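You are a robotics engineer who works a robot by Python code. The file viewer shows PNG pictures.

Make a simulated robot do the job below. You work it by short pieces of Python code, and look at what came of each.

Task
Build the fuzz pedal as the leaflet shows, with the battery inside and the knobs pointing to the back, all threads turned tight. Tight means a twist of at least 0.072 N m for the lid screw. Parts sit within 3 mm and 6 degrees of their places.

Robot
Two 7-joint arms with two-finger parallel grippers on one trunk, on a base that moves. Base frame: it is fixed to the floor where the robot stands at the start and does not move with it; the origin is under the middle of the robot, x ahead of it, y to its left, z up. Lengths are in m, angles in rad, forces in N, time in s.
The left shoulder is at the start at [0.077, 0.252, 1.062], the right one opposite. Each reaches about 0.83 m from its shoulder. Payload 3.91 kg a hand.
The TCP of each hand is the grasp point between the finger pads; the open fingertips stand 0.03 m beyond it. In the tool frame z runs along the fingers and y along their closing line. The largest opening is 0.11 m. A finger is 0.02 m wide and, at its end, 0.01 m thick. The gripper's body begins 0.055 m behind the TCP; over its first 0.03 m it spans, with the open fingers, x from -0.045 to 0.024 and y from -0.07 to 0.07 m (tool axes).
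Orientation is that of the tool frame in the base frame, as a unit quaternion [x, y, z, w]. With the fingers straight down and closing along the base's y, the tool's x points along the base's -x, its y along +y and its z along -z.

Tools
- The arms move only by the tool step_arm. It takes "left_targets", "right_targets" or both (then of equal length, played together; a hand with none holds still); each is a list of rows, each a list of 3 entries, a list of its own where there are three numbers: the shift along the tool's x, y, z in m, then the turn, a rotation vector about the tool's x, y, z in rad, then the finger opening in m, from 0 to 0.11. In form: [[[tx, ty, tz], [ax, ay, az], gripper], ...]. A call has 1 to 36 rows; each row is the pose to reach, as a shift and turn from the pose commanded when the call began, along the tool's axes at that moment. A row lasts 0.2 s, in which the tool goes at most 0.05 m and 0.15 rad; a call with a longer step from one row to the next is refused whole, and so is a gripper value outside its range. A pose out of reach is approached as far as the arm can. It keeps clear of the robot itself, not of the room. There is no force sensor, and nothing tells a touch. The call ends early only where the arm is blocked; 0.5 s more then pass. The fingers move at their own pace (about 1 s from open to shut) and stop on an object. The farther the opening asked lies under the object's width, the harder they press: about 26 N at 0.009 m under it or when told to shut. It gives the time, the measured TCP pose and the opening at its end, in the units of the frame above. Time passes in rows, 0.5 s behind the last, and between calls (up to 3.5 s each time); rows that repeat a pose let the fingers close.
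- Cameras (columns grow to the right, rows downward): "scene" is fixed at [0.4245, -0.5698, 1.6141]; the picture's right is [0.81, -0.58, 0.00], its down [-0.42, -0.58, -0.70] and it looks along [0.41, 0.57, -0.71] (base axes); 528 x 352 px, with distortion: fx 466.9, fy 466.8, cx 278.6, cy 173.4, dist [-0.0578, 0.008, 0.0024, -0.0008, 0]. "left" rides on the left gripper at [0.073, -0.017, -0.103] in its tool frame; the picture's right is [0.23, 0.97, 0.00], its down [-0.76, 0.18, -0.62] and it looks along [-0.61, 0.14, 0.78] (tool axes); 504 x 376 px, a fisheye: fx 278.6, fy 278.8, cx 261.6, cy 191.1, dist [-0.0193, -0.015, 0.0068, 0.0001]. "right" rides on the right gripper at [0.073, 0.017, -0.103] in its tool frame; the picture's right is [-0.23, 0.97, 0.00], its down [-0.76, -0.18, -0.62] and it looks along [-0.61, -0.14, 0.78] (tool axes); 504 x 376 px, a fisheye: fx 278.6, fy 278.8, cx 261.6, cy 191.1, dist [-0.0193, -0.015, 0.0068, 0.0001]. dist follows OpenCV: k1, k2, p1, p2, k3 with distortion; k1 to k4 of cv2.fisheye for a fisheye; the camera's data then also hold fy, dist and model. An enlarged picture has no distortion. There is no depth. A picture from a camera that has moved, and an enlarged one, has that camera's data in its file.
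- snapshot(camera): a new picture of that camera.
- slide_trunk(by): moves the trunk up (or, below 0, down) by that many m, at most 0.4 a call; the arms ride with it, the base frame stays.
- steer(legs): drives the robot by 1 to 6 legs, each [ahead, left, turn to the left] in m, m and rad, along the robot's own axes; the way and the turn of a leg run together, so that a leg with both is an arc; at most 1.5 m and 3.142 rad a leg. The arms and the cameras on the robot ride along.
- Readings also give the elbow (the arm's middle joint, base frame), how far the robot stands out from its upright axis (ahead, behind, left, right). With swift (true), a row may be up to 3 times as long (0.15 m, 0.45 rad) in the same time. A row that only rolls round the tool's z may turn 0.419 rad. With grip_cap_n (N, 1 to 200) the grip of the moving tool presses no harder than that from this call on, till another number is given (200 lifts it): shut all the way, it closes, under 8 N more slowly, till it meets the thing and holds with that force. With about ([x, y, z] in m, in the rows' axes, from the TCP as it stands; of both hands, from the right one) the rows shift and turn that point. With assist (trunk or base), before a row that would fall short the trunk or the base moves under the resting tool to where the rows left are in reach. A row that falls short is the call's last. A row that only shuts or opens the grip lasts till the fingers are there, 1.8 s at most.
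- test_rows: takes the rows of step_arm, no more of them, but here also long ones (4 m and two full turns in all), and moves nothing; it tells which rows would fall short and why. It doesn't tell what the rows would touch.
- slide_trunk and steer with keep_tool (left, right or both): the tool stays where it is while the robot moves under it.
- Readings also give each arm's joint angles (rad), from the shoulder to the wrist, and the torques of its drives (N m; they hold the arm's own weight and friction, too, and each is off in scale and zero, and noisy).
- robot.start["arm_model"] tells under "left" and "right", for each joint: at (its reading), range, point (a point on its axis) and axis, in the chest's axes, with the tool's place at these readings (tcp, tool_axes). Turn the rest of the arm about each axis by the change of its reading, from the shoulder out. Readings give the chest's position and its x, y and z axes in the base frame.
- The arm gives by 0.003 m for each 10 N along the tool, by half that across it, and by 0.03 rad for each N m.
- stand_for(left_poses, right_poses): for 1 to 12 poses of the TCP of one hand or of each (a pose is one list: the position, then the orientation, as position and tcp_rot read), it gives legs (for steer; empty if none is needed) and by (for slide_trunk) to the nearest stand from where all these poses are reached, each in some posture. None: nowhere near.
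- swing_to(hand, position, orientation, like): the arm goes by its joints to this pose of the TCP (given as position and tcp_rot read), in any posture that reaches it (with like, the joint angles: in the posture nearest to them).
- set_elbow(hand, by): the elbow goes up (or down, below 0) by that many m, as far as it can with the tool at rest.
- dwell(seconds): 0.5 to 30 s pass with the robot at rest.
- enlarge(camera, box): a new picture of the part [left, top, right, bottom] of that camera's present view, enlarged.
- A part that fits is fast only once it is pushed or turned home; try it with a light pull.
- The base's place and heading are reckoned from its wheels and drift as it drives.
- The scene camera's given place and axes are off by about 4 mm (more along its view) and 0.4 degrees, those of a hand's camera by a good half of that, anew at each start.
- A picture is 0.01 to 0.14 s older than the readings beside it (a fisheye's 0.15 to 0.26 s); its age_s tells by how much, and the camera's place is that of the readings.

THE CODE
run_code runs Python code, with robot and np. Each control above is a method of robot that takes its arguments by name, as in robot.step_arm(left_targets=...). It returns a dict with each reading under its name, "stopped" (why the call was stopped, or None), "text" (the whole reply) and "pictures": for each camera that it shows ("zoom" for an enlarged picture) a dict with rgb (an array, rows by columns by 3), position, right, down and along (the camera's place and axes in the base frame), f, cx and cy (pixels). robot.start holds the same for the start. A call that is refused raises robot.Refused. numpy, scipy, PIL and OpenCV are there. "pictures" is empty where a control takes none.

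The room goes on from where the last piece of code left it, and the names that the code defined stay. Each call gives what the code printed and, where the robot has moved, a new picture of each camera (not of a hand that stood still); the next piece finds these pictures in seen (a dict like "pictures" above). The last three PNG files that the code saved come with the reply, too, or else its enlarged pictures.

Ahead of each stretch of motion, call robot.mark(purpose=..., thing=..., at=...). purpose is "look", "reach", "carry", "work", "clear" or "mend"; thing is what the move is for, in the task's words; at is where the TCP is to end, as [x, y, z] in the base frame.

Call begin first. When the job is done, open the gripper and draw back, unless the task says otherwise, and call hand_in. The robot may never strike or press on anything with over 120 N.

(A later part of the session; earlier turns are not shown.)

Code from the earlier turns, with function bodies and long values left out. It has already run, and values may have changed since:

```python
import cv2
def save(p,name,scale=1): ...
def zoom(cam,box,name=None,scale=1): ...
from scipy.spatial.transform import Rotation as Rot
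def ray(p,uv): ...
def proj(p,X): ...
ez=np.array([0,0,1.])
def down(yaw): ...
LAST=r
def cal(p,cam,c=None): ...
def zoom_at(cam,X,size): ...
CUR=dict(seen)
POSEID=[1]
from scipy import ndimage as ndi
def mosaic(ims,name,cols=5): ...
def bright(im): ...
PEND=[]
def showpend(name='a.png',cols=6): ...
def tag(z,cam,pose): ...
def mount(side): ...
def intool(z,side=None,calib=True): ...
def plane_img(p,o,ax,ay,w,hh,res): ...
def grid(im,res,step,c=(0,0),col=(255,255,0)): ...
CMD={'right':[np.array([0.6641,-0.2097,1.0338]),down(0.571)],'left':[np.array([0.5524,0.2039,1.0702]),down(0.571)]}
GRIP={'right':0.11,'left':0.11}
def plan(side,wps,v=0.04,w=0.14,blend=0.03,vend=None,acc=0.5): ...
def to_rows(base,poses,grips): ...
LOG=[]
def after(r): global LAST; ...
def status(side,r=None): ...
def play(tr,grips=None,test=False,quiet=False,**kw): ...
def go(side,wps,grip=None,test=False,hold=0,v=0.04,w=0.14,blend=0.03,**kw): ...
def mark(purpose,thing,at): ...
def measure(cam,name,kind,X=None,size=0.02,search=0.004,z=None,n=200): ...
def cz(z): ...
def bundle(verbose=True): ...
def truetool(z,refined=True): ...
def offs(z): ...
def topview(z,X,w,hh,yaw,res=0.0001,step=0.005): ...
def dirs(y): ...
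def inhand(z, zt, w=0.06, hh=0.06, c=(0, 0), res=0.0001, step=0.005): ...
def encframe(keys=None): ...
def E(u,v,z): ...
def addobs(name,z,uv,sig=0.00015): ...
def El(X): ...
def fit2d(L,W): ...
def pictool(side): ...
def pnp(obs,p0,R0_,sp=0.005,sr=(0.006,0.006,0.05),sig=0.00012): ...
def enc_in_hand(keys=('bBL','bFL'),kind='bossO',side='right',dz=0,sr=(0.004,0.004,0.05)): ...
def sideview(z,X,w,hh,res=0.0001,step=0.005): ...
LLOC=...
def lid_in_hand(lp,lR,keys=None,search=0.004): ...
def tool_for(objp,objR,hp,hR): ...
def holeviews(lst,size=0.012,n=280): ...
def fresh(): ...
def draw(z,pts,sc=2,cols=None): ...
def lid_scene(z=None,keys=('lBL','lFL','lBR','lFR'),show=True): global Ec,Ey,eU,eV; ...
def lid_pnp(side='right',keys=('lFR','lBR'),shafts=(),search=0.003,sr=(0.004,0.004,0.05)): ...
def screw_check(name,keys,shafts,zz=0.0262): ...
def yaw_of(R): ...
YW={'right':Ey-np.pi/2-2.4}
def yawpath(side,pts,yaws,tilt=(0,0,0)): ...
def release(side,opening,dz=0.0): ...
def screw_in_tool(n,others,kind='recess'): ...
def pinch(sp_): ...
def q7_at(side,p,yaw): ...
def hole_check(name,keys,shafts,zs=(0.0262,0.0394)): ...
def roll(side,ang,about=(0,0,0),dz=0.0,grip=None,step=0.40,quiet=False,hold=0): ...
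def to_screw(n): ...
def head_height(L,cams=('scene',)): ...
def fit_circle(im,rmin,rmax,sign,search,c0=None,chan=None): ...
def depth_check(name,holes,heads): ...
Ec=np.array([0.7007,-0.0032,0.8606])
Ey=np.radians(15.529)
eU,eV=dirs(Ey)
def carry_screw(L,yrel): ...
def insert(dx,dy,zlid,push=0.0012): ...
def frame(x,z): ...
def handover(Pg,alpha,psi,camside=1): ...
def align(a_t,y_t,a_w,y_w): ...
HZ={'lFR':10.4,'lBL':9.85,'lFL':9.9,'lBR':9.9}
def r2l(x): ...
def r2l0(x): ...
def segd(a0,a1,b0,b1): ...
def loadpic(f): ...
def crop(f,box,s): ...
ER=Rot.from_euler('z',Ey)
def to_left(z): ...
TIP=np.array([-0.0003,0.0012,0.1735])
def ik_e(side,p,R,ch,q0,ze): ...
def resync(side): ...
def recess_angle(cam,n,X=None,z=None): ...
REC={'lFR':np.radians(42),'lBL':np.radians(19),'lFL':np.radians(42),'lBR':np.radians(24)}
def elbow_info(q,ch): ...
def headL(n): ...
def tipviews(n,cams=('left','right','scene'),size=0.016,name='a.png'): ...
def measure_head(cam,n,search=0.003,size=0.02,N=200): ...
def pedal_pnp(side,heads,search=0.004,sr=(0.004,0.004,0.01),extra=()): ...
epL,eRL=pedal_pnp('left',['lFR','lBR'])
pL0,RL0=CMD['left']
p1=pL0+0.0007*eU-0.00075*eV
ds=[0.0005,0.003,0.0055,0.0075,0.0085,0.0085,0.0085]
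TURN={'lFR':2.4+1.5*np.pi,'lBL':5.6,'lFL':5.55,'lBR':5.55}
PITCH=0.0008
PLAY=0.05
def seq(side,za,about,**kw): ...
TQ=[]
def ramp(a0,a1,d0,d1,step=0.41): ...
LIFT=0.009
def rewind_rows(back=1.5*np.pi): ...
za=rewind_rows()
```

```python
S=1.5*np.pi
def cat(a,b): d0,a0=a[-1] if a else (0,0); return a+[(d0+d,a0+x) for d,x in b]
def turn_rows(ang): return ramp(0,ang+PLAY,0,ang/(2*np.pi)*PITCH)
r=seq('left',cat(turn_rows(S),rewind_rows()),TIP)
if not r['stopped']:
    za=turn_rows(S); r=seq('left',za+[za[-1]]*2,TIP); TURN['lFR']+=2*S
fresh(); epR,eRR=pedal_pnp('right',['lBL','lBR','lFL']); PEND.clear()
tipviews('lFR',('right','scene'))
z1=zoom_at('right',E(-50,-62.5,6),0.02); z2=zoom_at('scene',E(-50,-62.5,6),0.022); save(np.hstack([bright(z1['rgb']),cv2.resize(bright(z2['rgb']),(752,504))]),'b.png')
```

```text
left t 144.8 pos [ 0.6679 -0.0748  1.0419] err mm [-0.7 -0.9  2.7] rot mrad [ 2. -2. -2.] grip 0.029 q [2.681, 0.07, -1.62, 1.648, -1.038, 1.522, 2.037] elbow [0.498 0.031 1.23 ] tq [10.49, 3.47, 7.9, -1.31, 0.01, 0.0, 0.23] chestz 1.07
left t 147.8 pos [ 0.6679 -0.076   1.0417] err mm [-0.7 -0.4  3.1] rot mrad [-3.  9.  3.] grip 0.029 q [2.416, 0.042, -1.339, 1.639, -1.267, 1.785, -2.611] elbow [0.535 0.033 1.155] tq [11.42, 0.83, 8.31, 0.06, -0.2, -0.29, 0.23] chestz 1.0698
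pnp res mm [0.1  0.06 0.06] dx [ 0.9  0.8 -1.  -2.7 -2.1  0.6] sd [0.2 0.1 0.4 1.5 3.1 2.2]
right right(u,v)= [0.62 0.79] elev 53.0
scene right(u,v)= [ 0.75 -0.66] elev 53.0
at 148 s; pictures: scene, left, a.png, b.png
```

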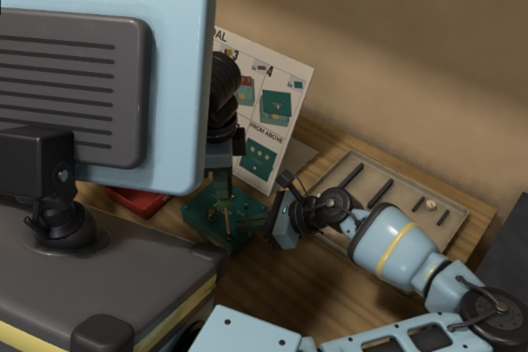

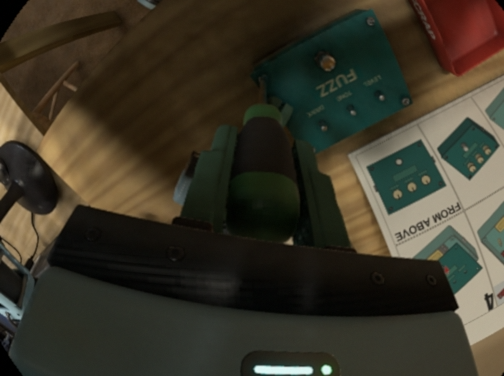

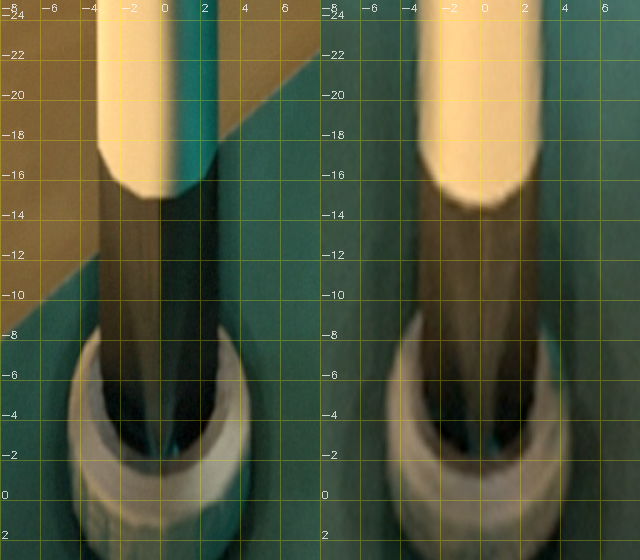

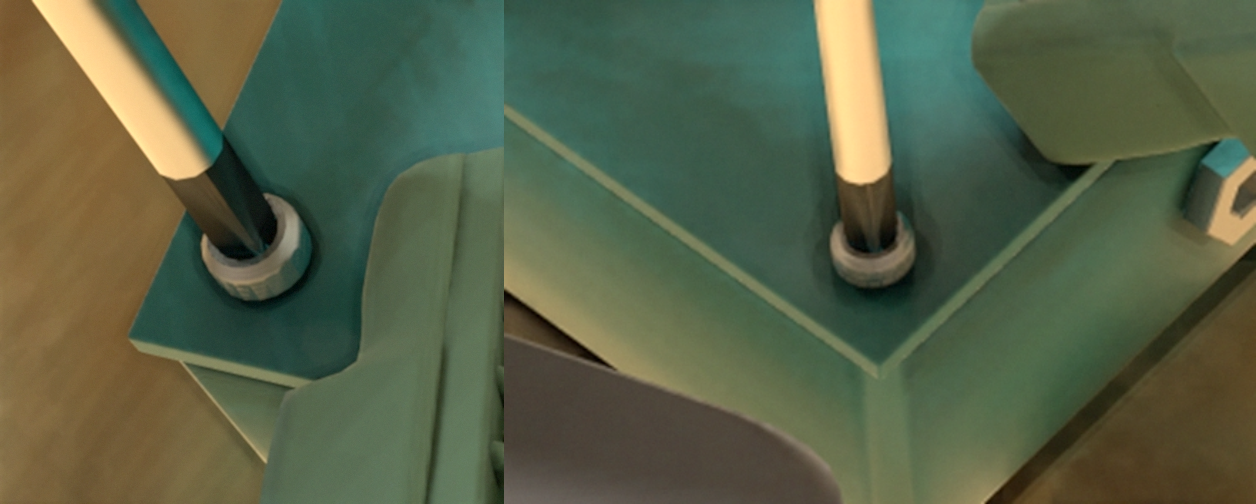

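```python
def enc_cam(z):
    c=z['cam']
    if c=='scene': q=dict(cal(z,c)); R=ER.inv(); t=-R.apply(Ec)
    else: q=dict(intool(z)); e_p,e_R=(epL,eRL) if c=='left' else (epR,eRR); R=e_R.inv(); t=-R.apply(e_p)
    q['position']=R.apply(q['position'])+t
    for k in ['right','down','along']: q[k]=R.apply(q[k])
    return q
def gapview(n,cams=('right','scene'),g=0.0,name='a.png'):
    ims=[]; sg=np.sign(LLOC[n])
    for c in cams:
        z=zoom_at(c,E(*(LLOC[n]*1000+[0,0,4])),0.03); q=enc_cam(z); X=LLOC[n]+[0,0,0.003]
        d=q['position']-X; print(c,'shift per mm height (right,down)',(d[1]/d[2]).round(2),(d[0]/d[2]).round(2))
        im=bright(plane_img(q,X,[0,-1,0],[-1,0,0],0.026,0.026,0.00005)); im=grid(im,0.00005,0.002)
        cv2.circle(im,(260,260),90,(255,0,255),1,cv2.LINE_AA); cv2.rectangle(im,(60,60),(460,460),(255,0,255),1); ims.append(im)
    save(np.hstack(ims),name)
gapview('lFR')
```

```text
right shift per mm height (right,down) -0.47 0.6
scene shift per mm height (right,down) -0.56 -0.49
at 148 s; pictures: a.png
```

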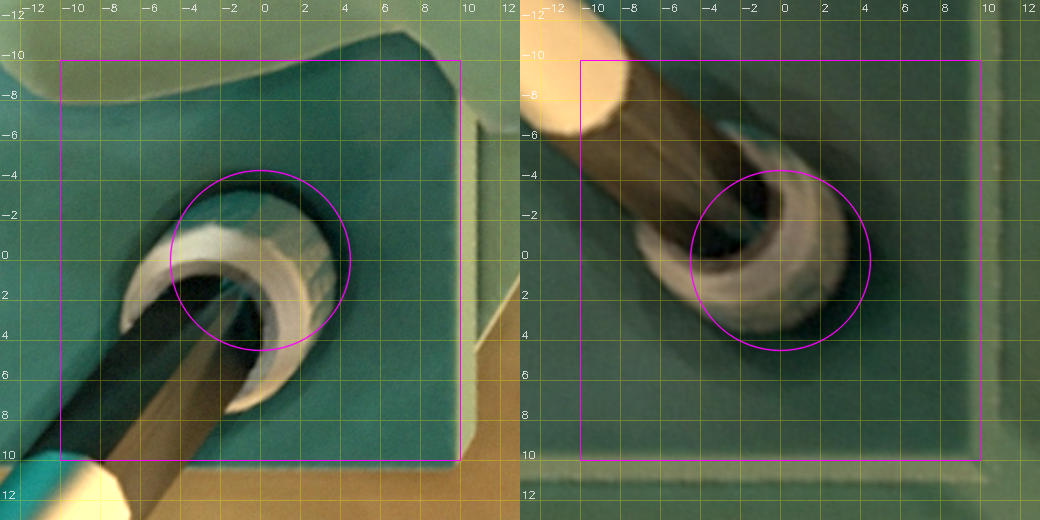

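```python
r=seq('left',cat(rewind_rows(),turn_rows(S)),TIP); TURN['lFR']+=S
if not r['stopped']:
    za=cat(rewind_rows(),turn_rows(2.4)); r=seq('left',za+[za[-1]]*2,TIP); TURN['lFR']+=2.4
fresh(); epR,eRR=pedal_pnp('right',['lBL','lBR','lFL']); PEND.clear()
tipviews('lFR',('right','scene'),name='b.png'); gapview('lFR'); print(TURN)
```

```text
left t 154.7 pos [ 0.6671 -0.0752  1.041 ] err mm [-1.5  0.4  3. ] rot mrad [ 1. 10. -1.] grip 0.029 q [2.429, 0.044, -1.368, 1.635, -1.253, 1.761, -2.62] elbow [0.534 0.034 1.166] tq [10.78, 0.45, 7.68, 0.01, -0.17, -0.19, 0.23] chestz 1.0716
left t 160.3 pos [ 0.6675 -0.0753  1.0407] err mm [-3.2 -0.4  2.9] rot mrad [-2. -0. -2.] grip 0.029 q [2.463, 0.052, -1.396, 1.642, -1.23, 1.724, -0.318] elbow [0.529 0.038 1.171] tq [11.05, 2.55, 8.49, -0.4, -0.25, -0.02, 0.13] chestz 1.0725
pnp res mm [0.09 0.05 0.06] dx [ 0.8  0.7 -1.1 -2.4 -2.   0.8] sd [0.2 0.1 0.4 1.5 3.1 2.2]
right right(u,v)= [0.62 0.79] elev 53.0
scene right(u,v)= [ 0.75 -0.66] elev 53.0
right shift per mm height (right,down) -0.47 0.6
scene shift per mm height (right,down) -0.56 -0.49
{'lFR': 23.649555921538756, 'lBL': 5.6, 'lFL': 5.55, 'lBR': 5.55}
at 160 s; pictures: scene, left, b.png, a.png
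```

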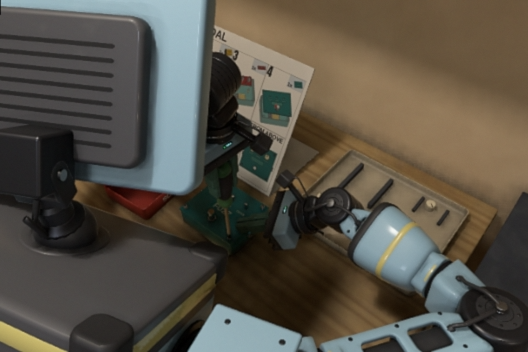

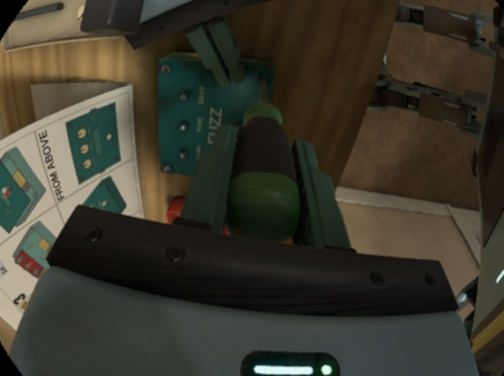

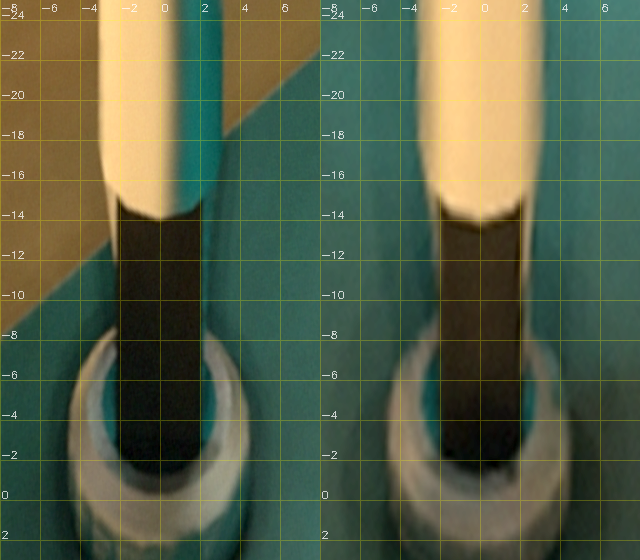

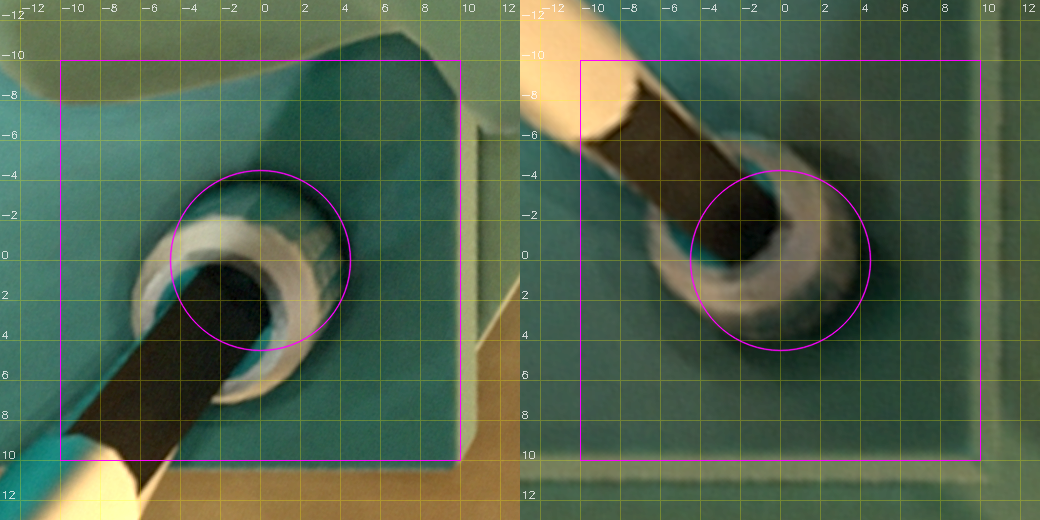

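```python
def pedal_scene():
    z=tag(zoom('scene',[178,168,278,254]),'scene',POSEID[0]); return z
def shaft_img():
    z=tag(zoom('left',[232,55,296,119]),'left',POSEID[0]); return z
REFH=tag(zoom('left',[200,90,330,250]),'left',0)['rgb']
def pedal_shift():
    fresh(); os_=[measure_head('right',n,0.004) for n in ['lBL','lFL']]; PEND.clear()
    return np.array([proj(intool(o['z']),ray(intool(o['z']),o['uv'])[0]+ray(intool(o['z']),o['uv'])[1]*0.22)*0+ray(intool(o['z']),o['uv'])[1]*220 for o in os_])
ps0=pedal_shift()
for k in range(6):
    r=seq('left',[(0.00005,0.4)],TIP,grip_cap_n=14); TURN['lFR']+=0.4
    d=np.abs(pedal_shift()-ps0).max(); print('   pedal shift mm',round(d,2),'turn',round(TURN['lFR'],2))
    if r['stopped'] or r['left_joint torques'][6]<0.07 or d>0.8: break
epR,eRR=pedal_pnp('right',['lBL','lBR','lFL']); PEND.clear()
tipviews('lFR',('right','scene'),name='b.png'); gapview('lFR')
save(np.hstack([bright(REFH),bright(zoom('left',[200,90,330,250])['rgb'])]),'c.png')
```

```text
Traceback (most recent call last):
  File "code135", line 10, in <module>
    ps0=pedal_shift()
  File "code135", line 9, in pedal_shift
    return np.array([proj(intool(o['z']),ray(intool(o['z']),o['uv'])[0]+ray(intool(o['z']),o['uv'])[1]*0.22)*0+ray(intool(o['z']),o['uv'])[1]*220 for o in os_])
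                     ~~~~~~~~~~~~~~~~~~~~~~~~~~~~~~~~~~~~~~~~~~~~~~~~~~~~~~~~~~~~~~~~~~~~~~~~~~~~~~~~~~~~~~~~~^~~~~~~~~~~~~~~~~~~~~~~~~~~~~~~~~~~
ValueError: operands could not be broadcast together with shapes (2,) (3,)
at 160 s; pictures: 692_zoom.png, 696_zoom.png, 697_zoom.png
```

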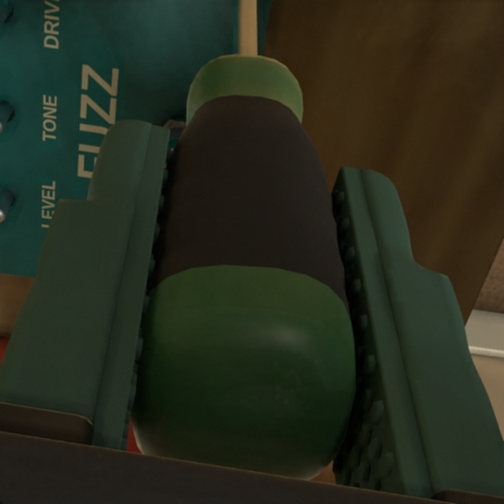

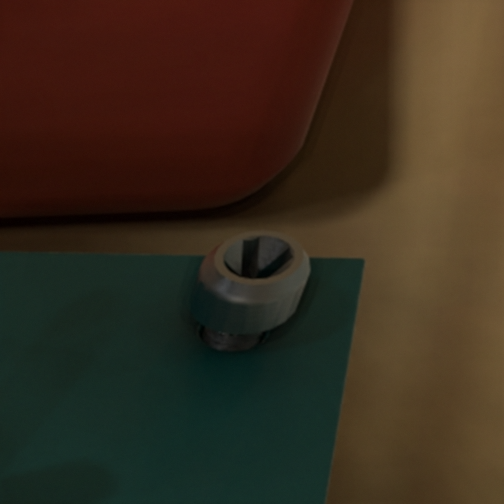

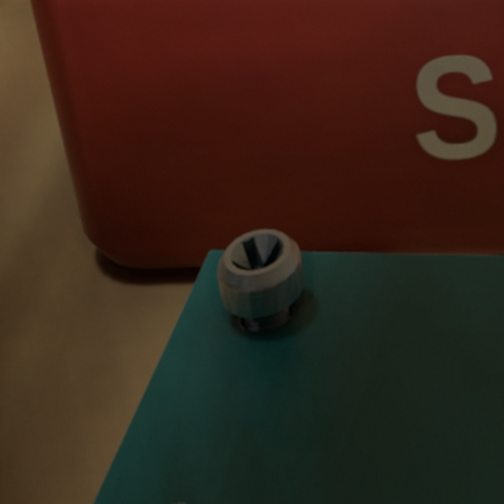

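```python
def pedal_shift(keys=('lBL','lFL')):
    fresh(); os_=[measure_head('right',n,0.004) for n in keys]; PEND.clear()
    return np.array([ray(intool(o['z']),o['uv'])[1]*220 for o in os_])
def shoulder(n):
    """apparent height of the bright shaft's end on the screw's axis, mm above the lid (right camera)"""
    Xs=LLOC[n]+[0,0,0.003]; z=zoom_at('right',E(*(Xs*1000+[0,0,12])),0.026); q=enc_cam(z); d=Xs-q['position']; d[2]=0; d/=np.linalg.norm(d); rt=np.cross(d,ez)
    im=plane_img(q,Xs+[0,0,0.018],rt,-ez,0.0012,0.016,0.00005).astype(float).sum(2).mean(1); g=-ndi.gaussian_filter1d(np.log(im+10),2,order=1)
    return 26-(g[8:-8].argmax()+8)*0.05
ps0=pedal_shift(); sh0=shoulder('lFR'); print('shoulder',sh0)
for k in range(6):
    r=seq('left',[(0.00005,0.4)]*2,TIP,grip_cap_n=14); TURN['lFR']+=0.4
    d=np.abs(pedal_shift()-ps0).max(); sh=shoulder('lFR'); print('   pedal shift mm',round(d,2),'turn',round(TURN['lFR'],2),'shoulder',round(sh,2))
    if r['stopped'] or r['left_joint torques'][6]<0.08 or d>0.8 or sh>sh0+0.3 or r['left_grip_width']>0.0305: break
epR,eRR=pedal_pnp('right',['lBL','lBR','lFL']); PEND.clear()
tipviews('lFR',('right','scene'),name='b.png'); gapview('lFR')
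save(np.hstack([bright(REFH),bright(zoom('left',[200,90,330,250])['rgb'])]),'c.png')
```

```text
shoulder 14.049999999999999
left t 160.9 pos [ 0.6672 -0.0749  1.0407] err mm [-3.4  0.5  3. ] rot mrad [-2.  2.  3.] grip 0.0292 q [2.423, 0.047, -1.356, 1.644, -1.264, 1.763, -0.702] elbow [0.532 0.036 1.16 ] tq [10.65, 0.46, 8.01, 0.72, -0.16, -0.04, 0.21] chestz 1.0726
   pedal shift mm 0.23 turn 24.05 shoulder 14.2
left t 161.6 pos [ 0.6667 -0.0752  1.0406] err mm [-3.6  0.5  3. ] rot mrad [-3. -1. -3.] grip 0.0292 q [2.438, 0.051, -1.374, 1.648, -1.251, 1.745, -1.108] elbow [0.53  0.039 1.167] tq [10.71, 1.46, 7.57, 0.16, -0.1, 0.03, 0.23] chestz 1.0705
   pedal shift mm 0.3 turn 24.45 shoulder 14.25
left t 162.3 pos [ 0.6679 -0.0751  1.0417] err mm [-1.9  0.9  4.1] rot mrad [-4. -4. -1.] grip 0.0292 q [2.44, 0.049, -1.36, 1.644, -1.251, 1.758, -1.504] elbow [0.531 0.039 1.163] tq [10.48, 1.63, 7.63, 0.25, -0.08, -0.25, 0.27] chestz 1.0675
   pedal shift mm 0.37 turn 24.85 shoulder 14.2
left t 163.1 pos [ 0.6677 -0.0764  1.0401] err mm [-1.7 -0.4  2.6] rot mrad [0. 2. 2.] grip 0.0292 q [2.461, 0.051, -1.388, 1.641, -1.232, 1.735, -1.911] elbow [0.532 0.04  1.169] tq [11.51, 0.5, 7.42, -0.12, 0.02, 0.0, 0.16] chestz 1.0688
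   pedal shift mm 0.15 turn 25.25 shoulder 13.9
left t 163.9 pos [ 0.6663 -0.0773  1.0403] err mm [-2.6 -1.4  2.8] rot mrad [ 3. -3. -1.] grip 0.0292 q [2.421, 0.044, -1.344, 1.649, -1.272, 1.775, -2.292] elbow [0.533 0.037 1.155] tq [10.85, 0.88, 7.04, 0.41, -0.02, -0.1, 0.33] chestz 1.0689
   pedal shift mm 0.24 turn 25.65 shoulder 14.1
left t 164.6 pos [ 0.6658 -0.0774  1.0403] err mm [-2.7 -1.8  2.9] rot mrad [ 4. -6.  3.] grip 0.0292 q [2.384, 0.037, -1.318, 1.656, -1.304, 1.803, -2.679] elbow [0.538 0.036 1.15 ] tq [10.87, 0.52, 7.74, 0.87, 0.15, -0.07, 0.12] chestz 1.0733
   pedal shift mm 0.4 turn 26.05 shoulder 14.45
pnp res mm [0.09 0.05 0.06] dx [ 1.2  0.7 -0.6 -2.9 -1.9  0.8] sd [0.2 0.1 0.4 1.5 3.1 2.2]
right right(u,v)= [0.62 0.79] elev 52.0
scene right(u,v)= [ 0.75 -0.66] elev 53.0
right shift per mm height (right,down) -0.47 0.6
scene shift per mm height (right,down) -0.56 -0.49
at 165 s; pictures: scene, left, b.png, a.png, c.png
```

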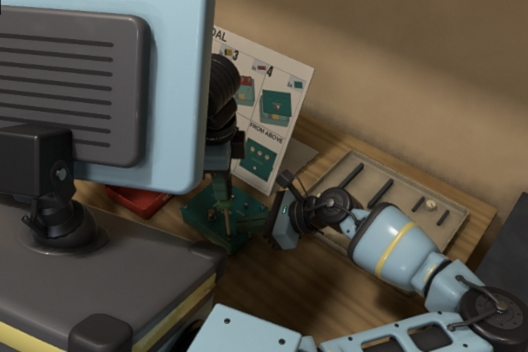

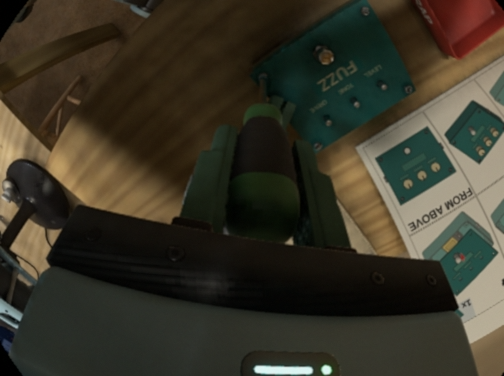

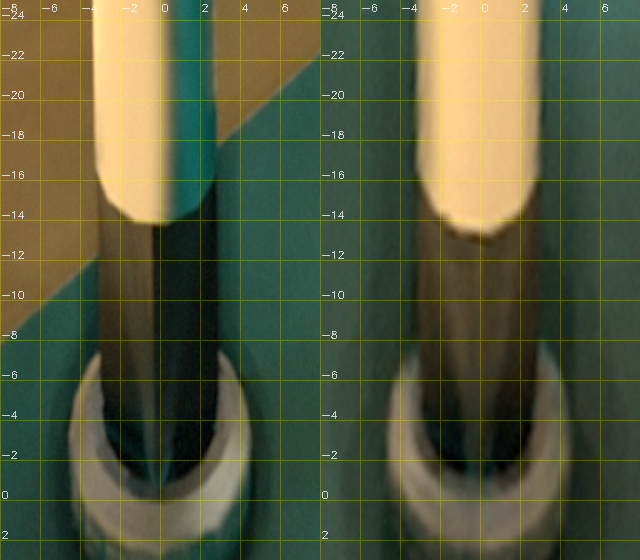

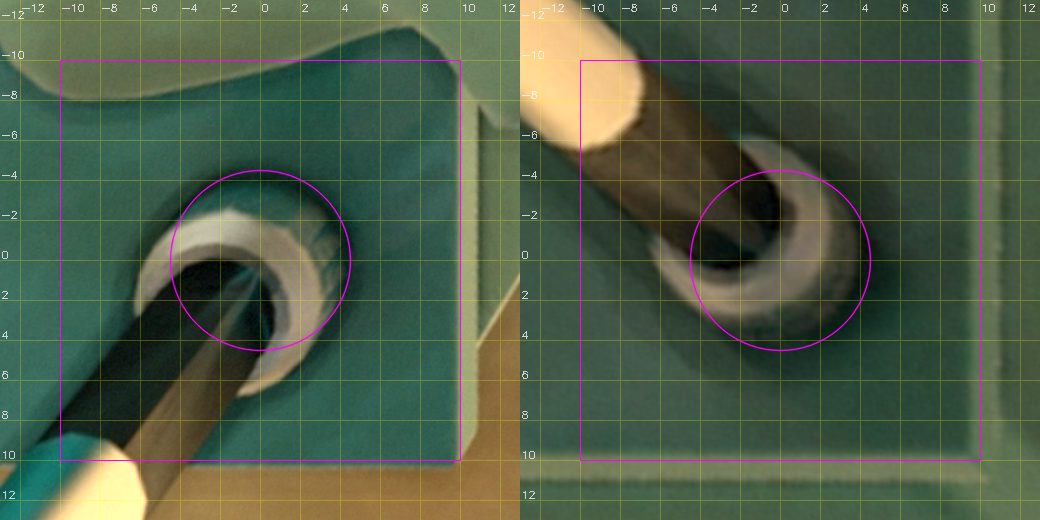

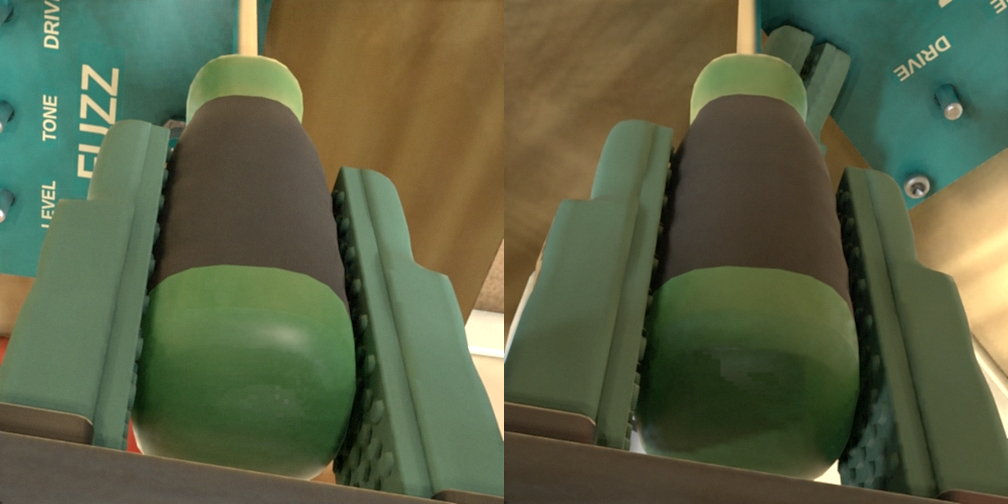

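```python
import inspect
fresh()
from PIL import Image
for c in ['scene','left','right']:
    Image.fromarray(CUR[c]['rgb']).resize((CUR[c]['rgb'].shape[1]*2,CUR[c]['rgb'].shape[0]*2),Image.LANCZOS).save(f'now_{c}.png')
status('left'); status('right')
print(LAST['text'])
```

```text
left t 164.6 pos [ 0.6658 -0.0774  1.0403] err mm [-2.7 -1.8  2.9] rot mrad [ 4. -6.  3.] grip 0.0292 q [2.384, 0.037, -1.318, 1.656, -1.304, 1.803, -2.679] elbow [0.538 0.036 1.15 ] tq [10.87, 0.52, 7.74, 0.87, 0.15, -0.07, 0.12] chestz 1.0733
right t 164.6 pos [ 0.7134 -0.087   0.8873] err mm [-0.4 -0.7  0.9] rot mrad [4. 0. 1.] grip 0.0026 q [1.965, 0.993, -1.637, 2.044, -0.778, 0.693, -1.175] elbow [ 0.648 -0.715  1.023] tq [13.76, 1.6, 6.13, 0.5, 0.13, -0.05, 0.12] chestz 1.0733
time_s: 164.6
left_position: [0.6658, -0.0774, 1.0403]
left_tcp_rot: [0.318, 0.948, 0.004, 0.005]
left_grip_width: 0.0292
left_joint angles: [2.384, 0.037, -1.318, 1.656, -1.304, 1.803, -2.679]
left_joint torques: [10.87, 0.52, 7.74, 0.87, 0.15, -0.07, 0.12]
left_elbow: [0.509, 0.1774, 1.1499]
right_position: [0.7134, -0.087, 0.8873]
right_tcp_rot: [0.359, 0.777, 0.216, -0.469]
right_grip_width: 0.0026
right_joint angles: [1.965, 0.993, -1.637, 2.044, -0.778, 0.693, -1.175]
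right_joint torques: [13.76, 1.6, 6.13, 0.5, 0.13, -0.05, 0.12]
right_elbow: [0.8149, -0.5174, 1.0234]
left joints allow a turn about the tool's z of: [0.349, -5.934]
trunk travel left (down, up): [-0.322, 0.192]
robot x, y, heading: [0.3014, -0.2391, 0.569]
stands out: [0.508, 0.312, 0.315, 0.581]
chest position: [0.3499, -0.2046, 1.0733]
chest axes: [[0.7117, 0.457, -0.5336], [-0.5405, 0.8414, -0.0003], [0.4488, 0.2886, 0.8457]]
at 165 s; pictures: now_scene.png, now_left.png, now_right.png
```

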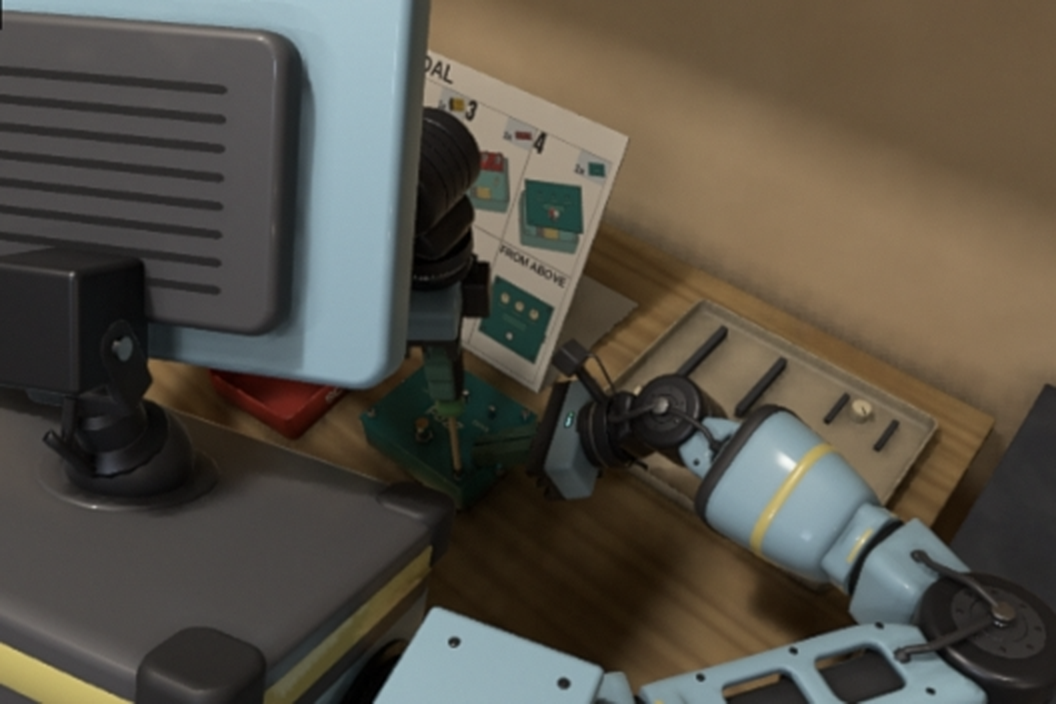

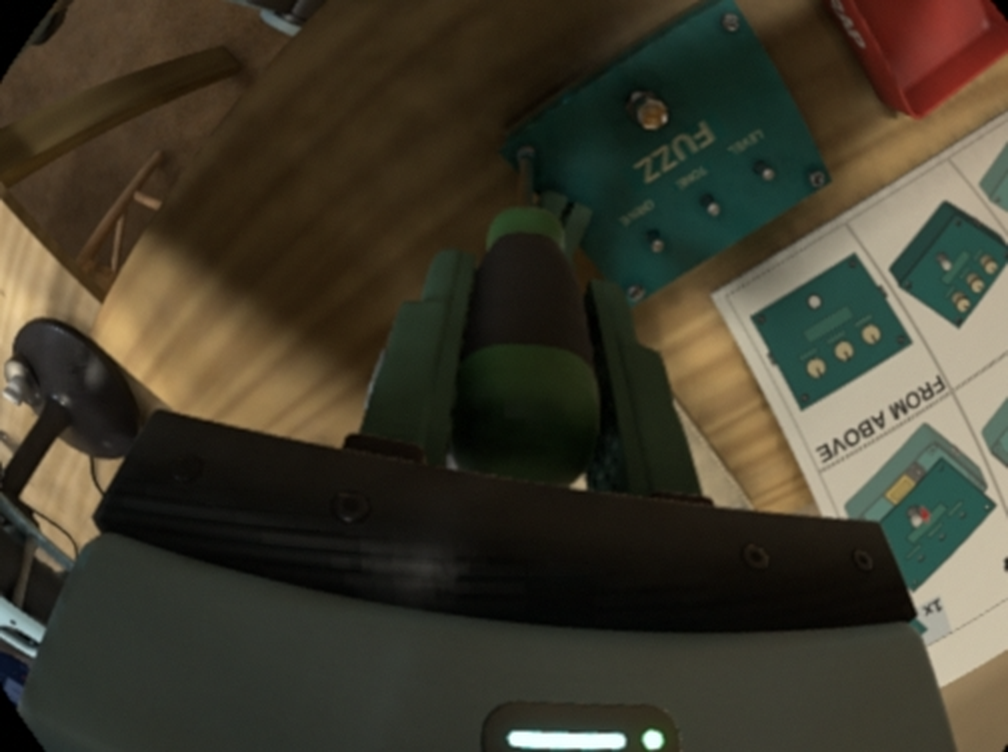

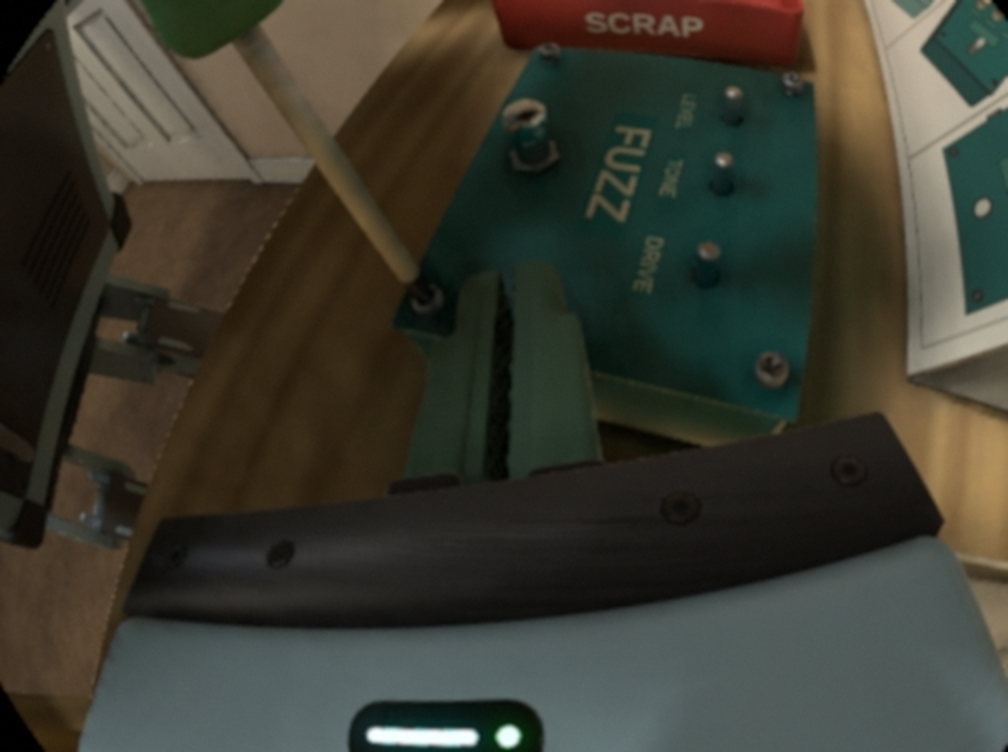

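```python
tipviews('lFR')
```

```text
left right(u,v)= [-0.85  0.53] elev 75.0
right right(u,v)= [0.62 0.79] elev 52.0
scene right(u,v)= [ 0.75 -0.66] elev 53.0
at 165 s; pictures: a.png
```

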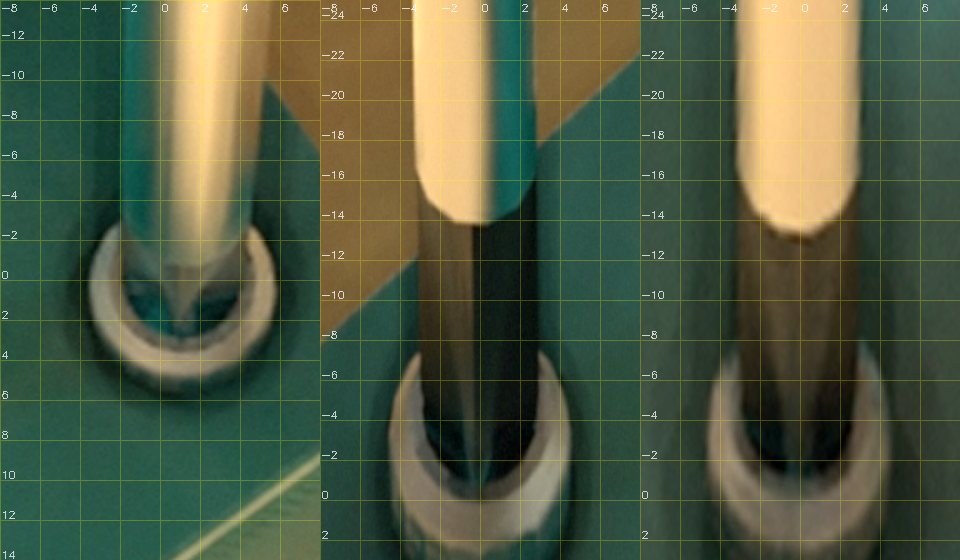

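```python
base0=pedal_shift()
mark('work','front right lid screw',CMD['left'][0])
r=seq('left',cat(rewind_rows(np.pi),turn_rows(0.4)+[turn_rows(0.4)[-1]]*1),TIP)
TURN['lFR']+=0.4
b=pedal_shift(); print((b-base0).round(2)); print('shoulder',shoulder('lFR'))
tipviews('lFR')
```

```text
left t 168.3 pos [ 0.6704 -0.0754  1.0403] err mm [-0.3 -0.9  2.9] rot mrad [-5.  4.  6.] grip 0.0292 q [2.599, 0.068, -1.55, 1.641, -1.105, 1.583, -0.035] elbow [0.511 0.037 1.211] tq [10.39, 2.63, 7.3, -1.12, -0.4, 0.15, 0.13] chestz 1.0716
[[-0.25  0.17 -0.13]
 [-0.29  0.1  -0.02]]
shoulder 13.35
left right(u,v)= [-0.85  0.53] elev 75.0
right right(u,v)= [0.62 0.79] elev 52.0
scene right(u,v)= [ 0.75 -0.66] elev 53.0
at 168 s; pictures: scene, left, a.png
```

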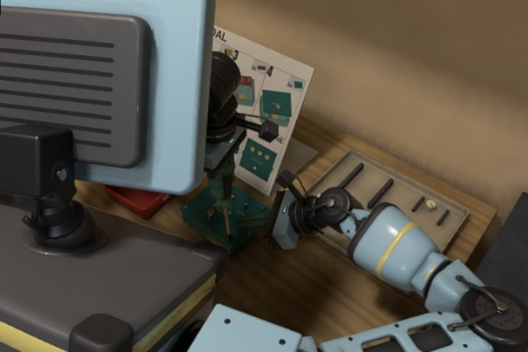

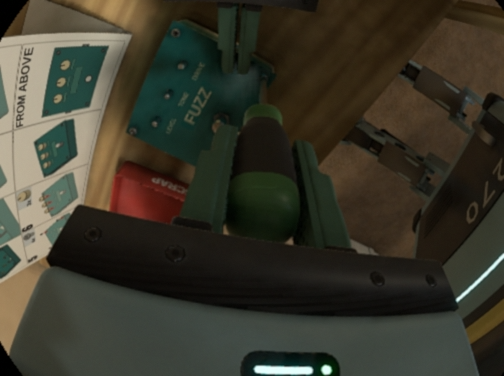

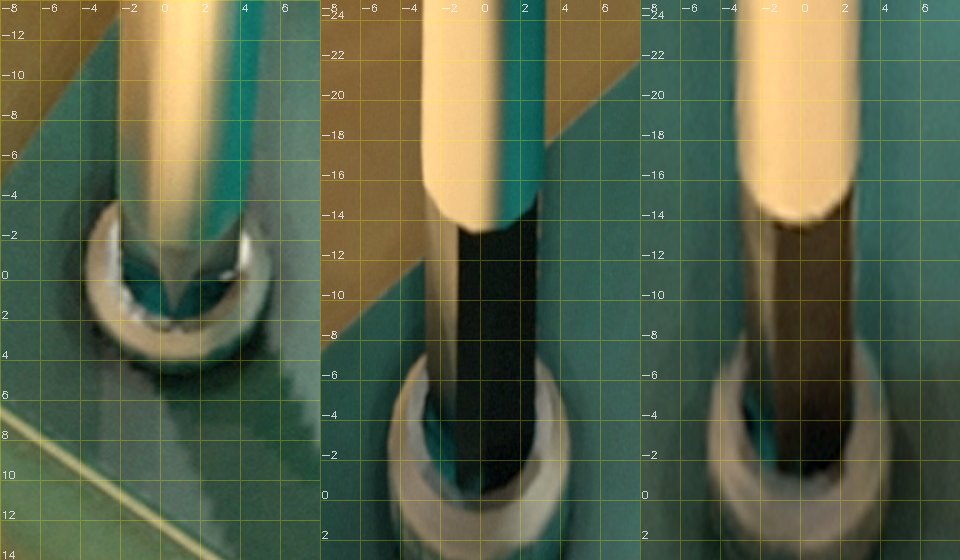

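```python
def bitcrop():
    z=zoom_at('left',CMD['left'][0]+CMD['left'][1].apply(TIP-[0,0,0.006]),0.02)
    return bright(plane_img(intool(z),[TIP[0],TIP[1],TIP[2]-0.004],[0,1,0],[-1,0,0],0.014,0.014,0.00006))
def side_crop(n,c='right'):
    Xs=LLOC[n]+[0,0,0.003]; z=zoom_at(c,E(*(Xs*1000+[0,0,7])),0.024); q=enc_cam(z); d=Xs-q['position']; d[2]=0; d/=np.linalg.norm(d); rt=np.cross(d,ez)
    return bright(plane_img(q,Xs+[0,0,0.007],rt,-ez,0.014,0.022,0.00006))
ims=[np.vstack([bitcrop(),side_crop('lFR')])]; base0=b
for i in range(3):
    r=seq('left',[(0.4/2/np.pi*PITCH,0.4)],TIP); TURN['lFR']+=0.4
    b=pedal_shift(); sh=np.linalg.norm(b-base0,axis=1); print('turn',round(TURN['lFR'],2),'shift',(b-base0).round(2).tolist(),'tq',r['left_joint torques'][6],'shoulder',shoulder('lFR'))
    ims.append(np.vstack([bitcrop(),side_crop('lFR')]))
    if sh.max()>0.8 or r['left_joint torques'][6]<0.03: break
save(np.hstack(ims),'a.png')
```

```text
left t 169.0 pos [ 0.669  -0.0761  1.0398] err mm [-1.7 -1.2  2.5] rot mrad [-2. -0. 12.] grip 0.0293 q [2.55, 0.066, -1.496, 1.646, -1.154, 1.63, -0.4] elbow [0.518 0.039 1.196] tq [10.68, 1.1, 7.47, -0.44, -0.28, -0.09, 0.08] chestz 1.0716
turn 26.85 shift [[0.01, -0.03, 0.02], [0.0, -0.02, 0.0]] tq 0.08 shoulder 13.399999999999999
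left t 169.7 pos [ 0.6682 -0.0744  1.0403] err mm [-2.3  1.   3. ] rot mrad [-6.  1.  8.] grip 0.0293 q [2.501, 0.063, -1.443, 1.646, -1.196, 1.677, -0.784] elbow [0.523 0.042 1.185] tq [10.55, 0.72, 7.73, -0.46, -0.23, 0.04, 0.05] chestz 1.0716
turn 27.25 shift [[-0.0, -0.04, 0.02], [0.02, -0.04, 0.0]] tq 0.05 shoulder 13.35
left t 170.4 pos [ 0.6685 -0.0747  1.0403] err mm [-1.7  1.1  3.1] rot mrad [-5.  1. 11.] grip 0.0293 q [2.482, 0.058, -1.415, 1.641, -1.213, 1.705, -1.178] elbow [0.53  0.04  1.176] tq [10.85, 1.31, 8.33, 0.09, -0.1, 0.01, -0.01] chestz 1.0695
turn 27.65 shift [[-0.01, -0.06, 0.03], [-0.03, -0.06, -0.0]] tq -0.01 shoulder 13.299999999999999
at 170 s; pictures: scene, left, a.png
```

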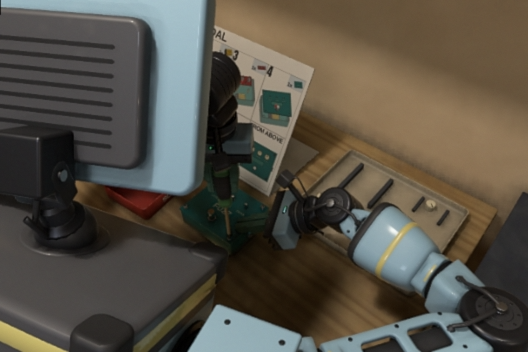

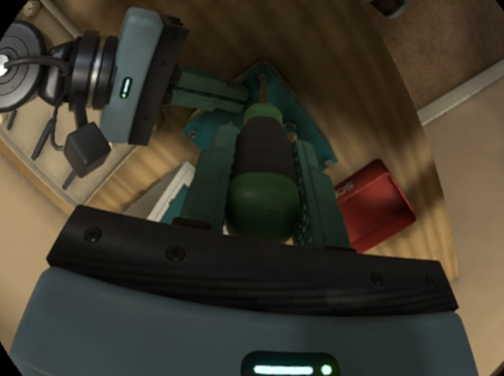

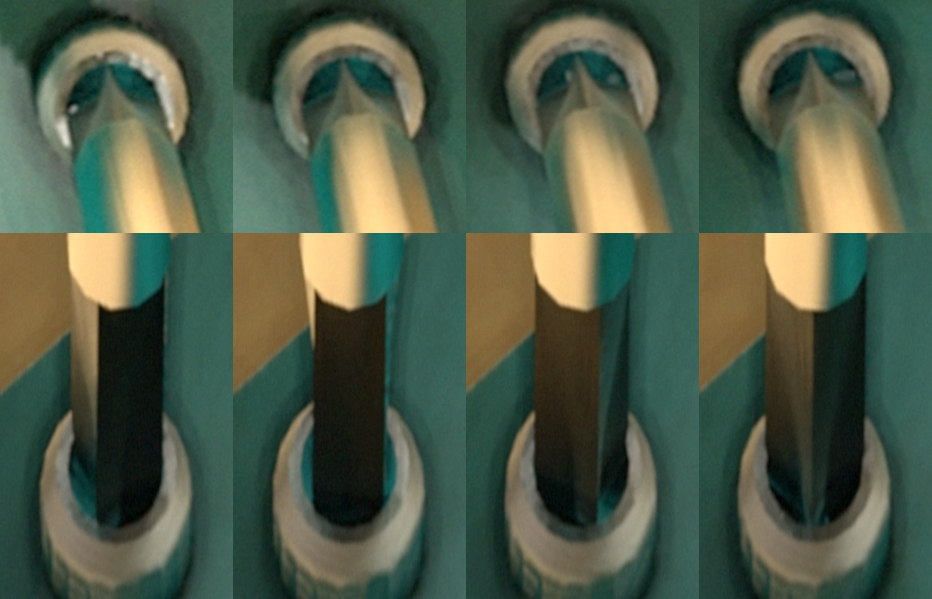

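```python
r=robot.dwell(seconds=0.5); after(r); status('left')
fresh(); gapview('lFR')
for l in LOG[-12:]:
    if l[0]=='left': print(np.round(l[5][6],2),l[6][6])
```

```text
left t 170.9 pos [ 0.6685 -0.0748  1.0403] err mm [-1.7  1.   3.1] rot mrad [-6.  0.  4.] grip 0.0292 q [2.48, 0.058, -1.415, 1.641, -1.213, 1.705, -1.18] elbow [0.53  0.04  1.176] tq [10.9, 1.08, 7.67, 0.05, -0.12, -0.04, 0.09] chestz 1.0695
right shift per mm height (right,down) -0.47 0.6
scene shift per mm height (right,down) -0.56 -0.49
-1.74 0.24
-1.67 0.24
-1.61 0.29
-1.57 0.22
1.9 0.24
1.98 0.24
1.98 0.27
at 171 s; pictures: scene, a.png
```

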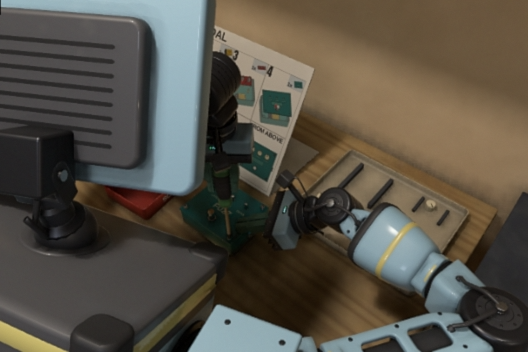

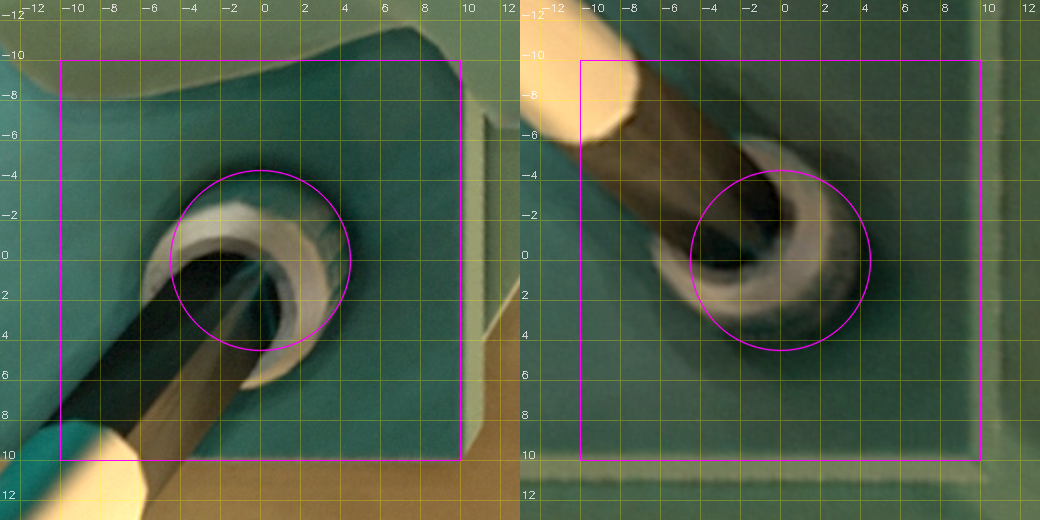

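```python
HZ['lFR']=7.45
def cmdtip(): return CMD['left'][0]+CMD['left'][1].apply(TIP)
print('cmd tip enc',El(cmdtip()),'yaw rel',np.degrees(YW['left']-Ey),'chk',(down(YW['left']).inv()*CMD['left'][1]).as_rotvec())
print(LLOC,REC)
PEND.clear(); fresh()
epR,eRR=pedal_pnp('right',['lBL','lFL','lBR'])
tp,tR=pictool('right'); print('pedal by right cam',El(tp+tR.apply(epR)),np.degrees((tR*eRR).as_euler('zyx')),np.degrees(Ey))
ims=[]
for c in ['right','scene','left']:
    for n in ['lFL','lBL','lBR']:
        try:
            a,im,o=recess_angle(c,n); ims.append(im); print(c,n,a,El(o['X']).round(1))
        except Exception as e: print(c,n,e)
mosaic(ims,'a.png',3)
```

```text
cmd tip enc [-48.3022 -60.8978   3.1425] yaw rel 35.30701111627313 chk [ 0.0045 -0.0035 -0.0043]
{'lBL': array([0.05  , 0.0625, 0.    ]), 'lFL': array([-0.05  ,  0.0625,  0.    ]), 'lBR': array([ 0.05  , -0.0625,  0.    ]), 'lFR': array([-0.05  , -0.0625,  0.    ]), 'p1': array([0.0281, 0.036 , 0.    ]), 'p2': array([0.0281, 0.    , 0.    ]), 'p3': array([ 0.0281, -0.036 ,  0.    ])} {'lFR': np.float64(0.7330382858376184), 'lBL': np.float64(0.33161255787892263), 'lFL': np.float64(0.7330382858376184), 'lBR': np.float64(0.4188790204786391)}
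pnp res mm [0.11 0.07 0.06] dx [ 1.   0.8 -1.  -2.8 -2.3  0.8] sd [0.2 0.1 0.4 1.5 3.1 2.2]
pedal by right cam [ 0.8418 -0.0283  1.32  ] [15.3651 -0.1116 -0.0815] 15.529
right lFL 42 [-49.7  64.2   9.9]
right lBL 22 [51.1 64.2  9.9]
right lBR 25 [ 50.7 -62.    9.9]
scene lFL 41 [-49.5  62.6   9.9]
scene lBL 15 [51.3 64.9  9.9]
scene lBR 23 [ 50.1 -62.4   9.9]
left lFL 38 [-50.   62.5   9.9]
left lBL 48 [47.7 62.1  9.9]
left lBR 24 [ 49.2 -63.    9.9]
at 171 s; pictures: a.png
```

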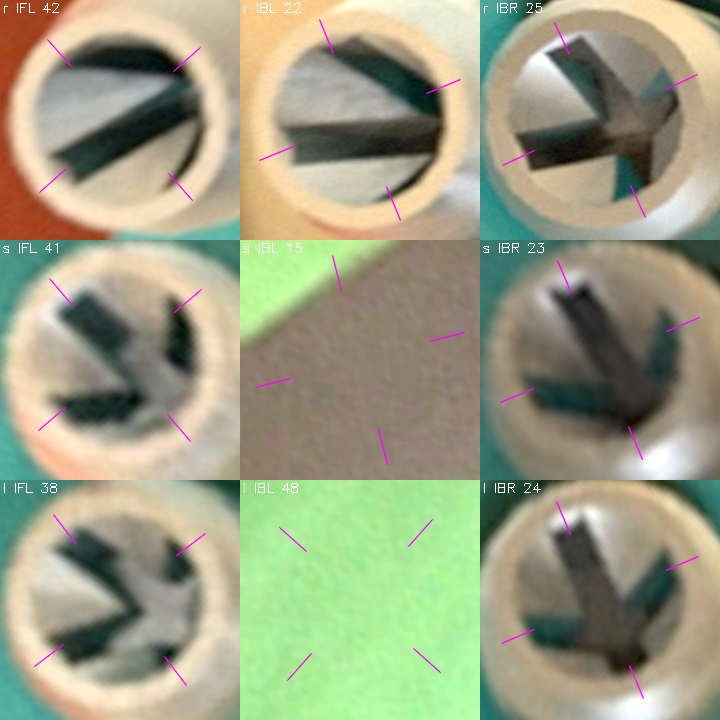

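```python
def to_screw(n,yaw_rel,off,zc=10.5,zmid=33,test=False,**kw):
    """bit to zc mm (commanded) above its seat on screw n"""
    p0,R0c=CMD['left']; t0=El(cmdtip()); y0=YW['left']; y1=Ey+yaw_rel; t1=np.r_[LLOC[n][:2]*1000+off,HZ[n]-4.3+zc]
    def P(t,y):
        R=R0c*Rot.from_rotvec([0,0,-(y-y0)]); return (E(*t)-R.apply(TIP),R)
    ya=y0+0.03
    wps=[P(np.r_[t0[:2],t0[2]+16],ya)]
    for f,zz in [(0.15,zmid-3),(0.5,zmid),(0.85,zmid-3)]:
        wps.append(P(np.r_[t0[:2]+(t1-t0)[:2]*f,zz],ya+(y1-ya)*f))
    wps+= [P(np.r_[t1[:2],t1[2]+5],y1),P(t1,y1)]
    first=[P(np.r_[t0[:2],t0[2]+4],y0+0.02),P(np.r_[t0[:2],t0[2]+11],ya)]
    sv=CMD['left']; CMD['left']=list(first[-1]); ps=first+plan('left',wps,v=0.03,w=0.33,blend=0.01); CMD['left']=sv; ps+=[ps[-1]]*2
    if test: return play({'left':ps},test=True)
    mark('reach','lid screw, with the screwdriver',ps[-1][0])
    r=play({'left':ps},swift=True,**kw); YW['left']=y1; return r
OFF=np.array([1.2,1.8])
to_screw('lFL',np.radians(221),OFF,test=True)
to_screw('lFL',np.radians(221),OFF,grip_cap_n=200)
fresh(); PEND.clear()
epL,eRL=pedal_pnp('left',['lBL','lFR','lBR','lFL']); showpend('b.png')
tipviews('lFL')
```

```text
17 rows; every row is in reach
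left t 174.3 pos [0.6324 0.0457 1.0498] err mm [-2.2 -0.9 -0.4] rot mrad [ 2. -2.  1.] grip 0.0289 q [2.674, 0.408, -1.648, 1.812, -1.066, 1.588, 1.81] elbow [0.457 0.135 1.219] tq [12.39, -0.76, 10.07, -1.85, 0.02, -0.07, 0.18] chestz 1.0688
pnp res mm [0.01 0.02 0.01 0.03] dx [ 0.2 -2.7 -0.  -0.5  0.8  1.2] sd [0.1 0.1 0.3 2.5 2.5 0.9]
left right(u,v)= [-0.85  0.53] elev 75.0
right right(u,v)= [0.92 0.4 ] elev 33.0
scene right(u,v)= [ 0.83 -0.56] elev 49.0
at 174 s; pictures: scene, left, b.png, a.png
```

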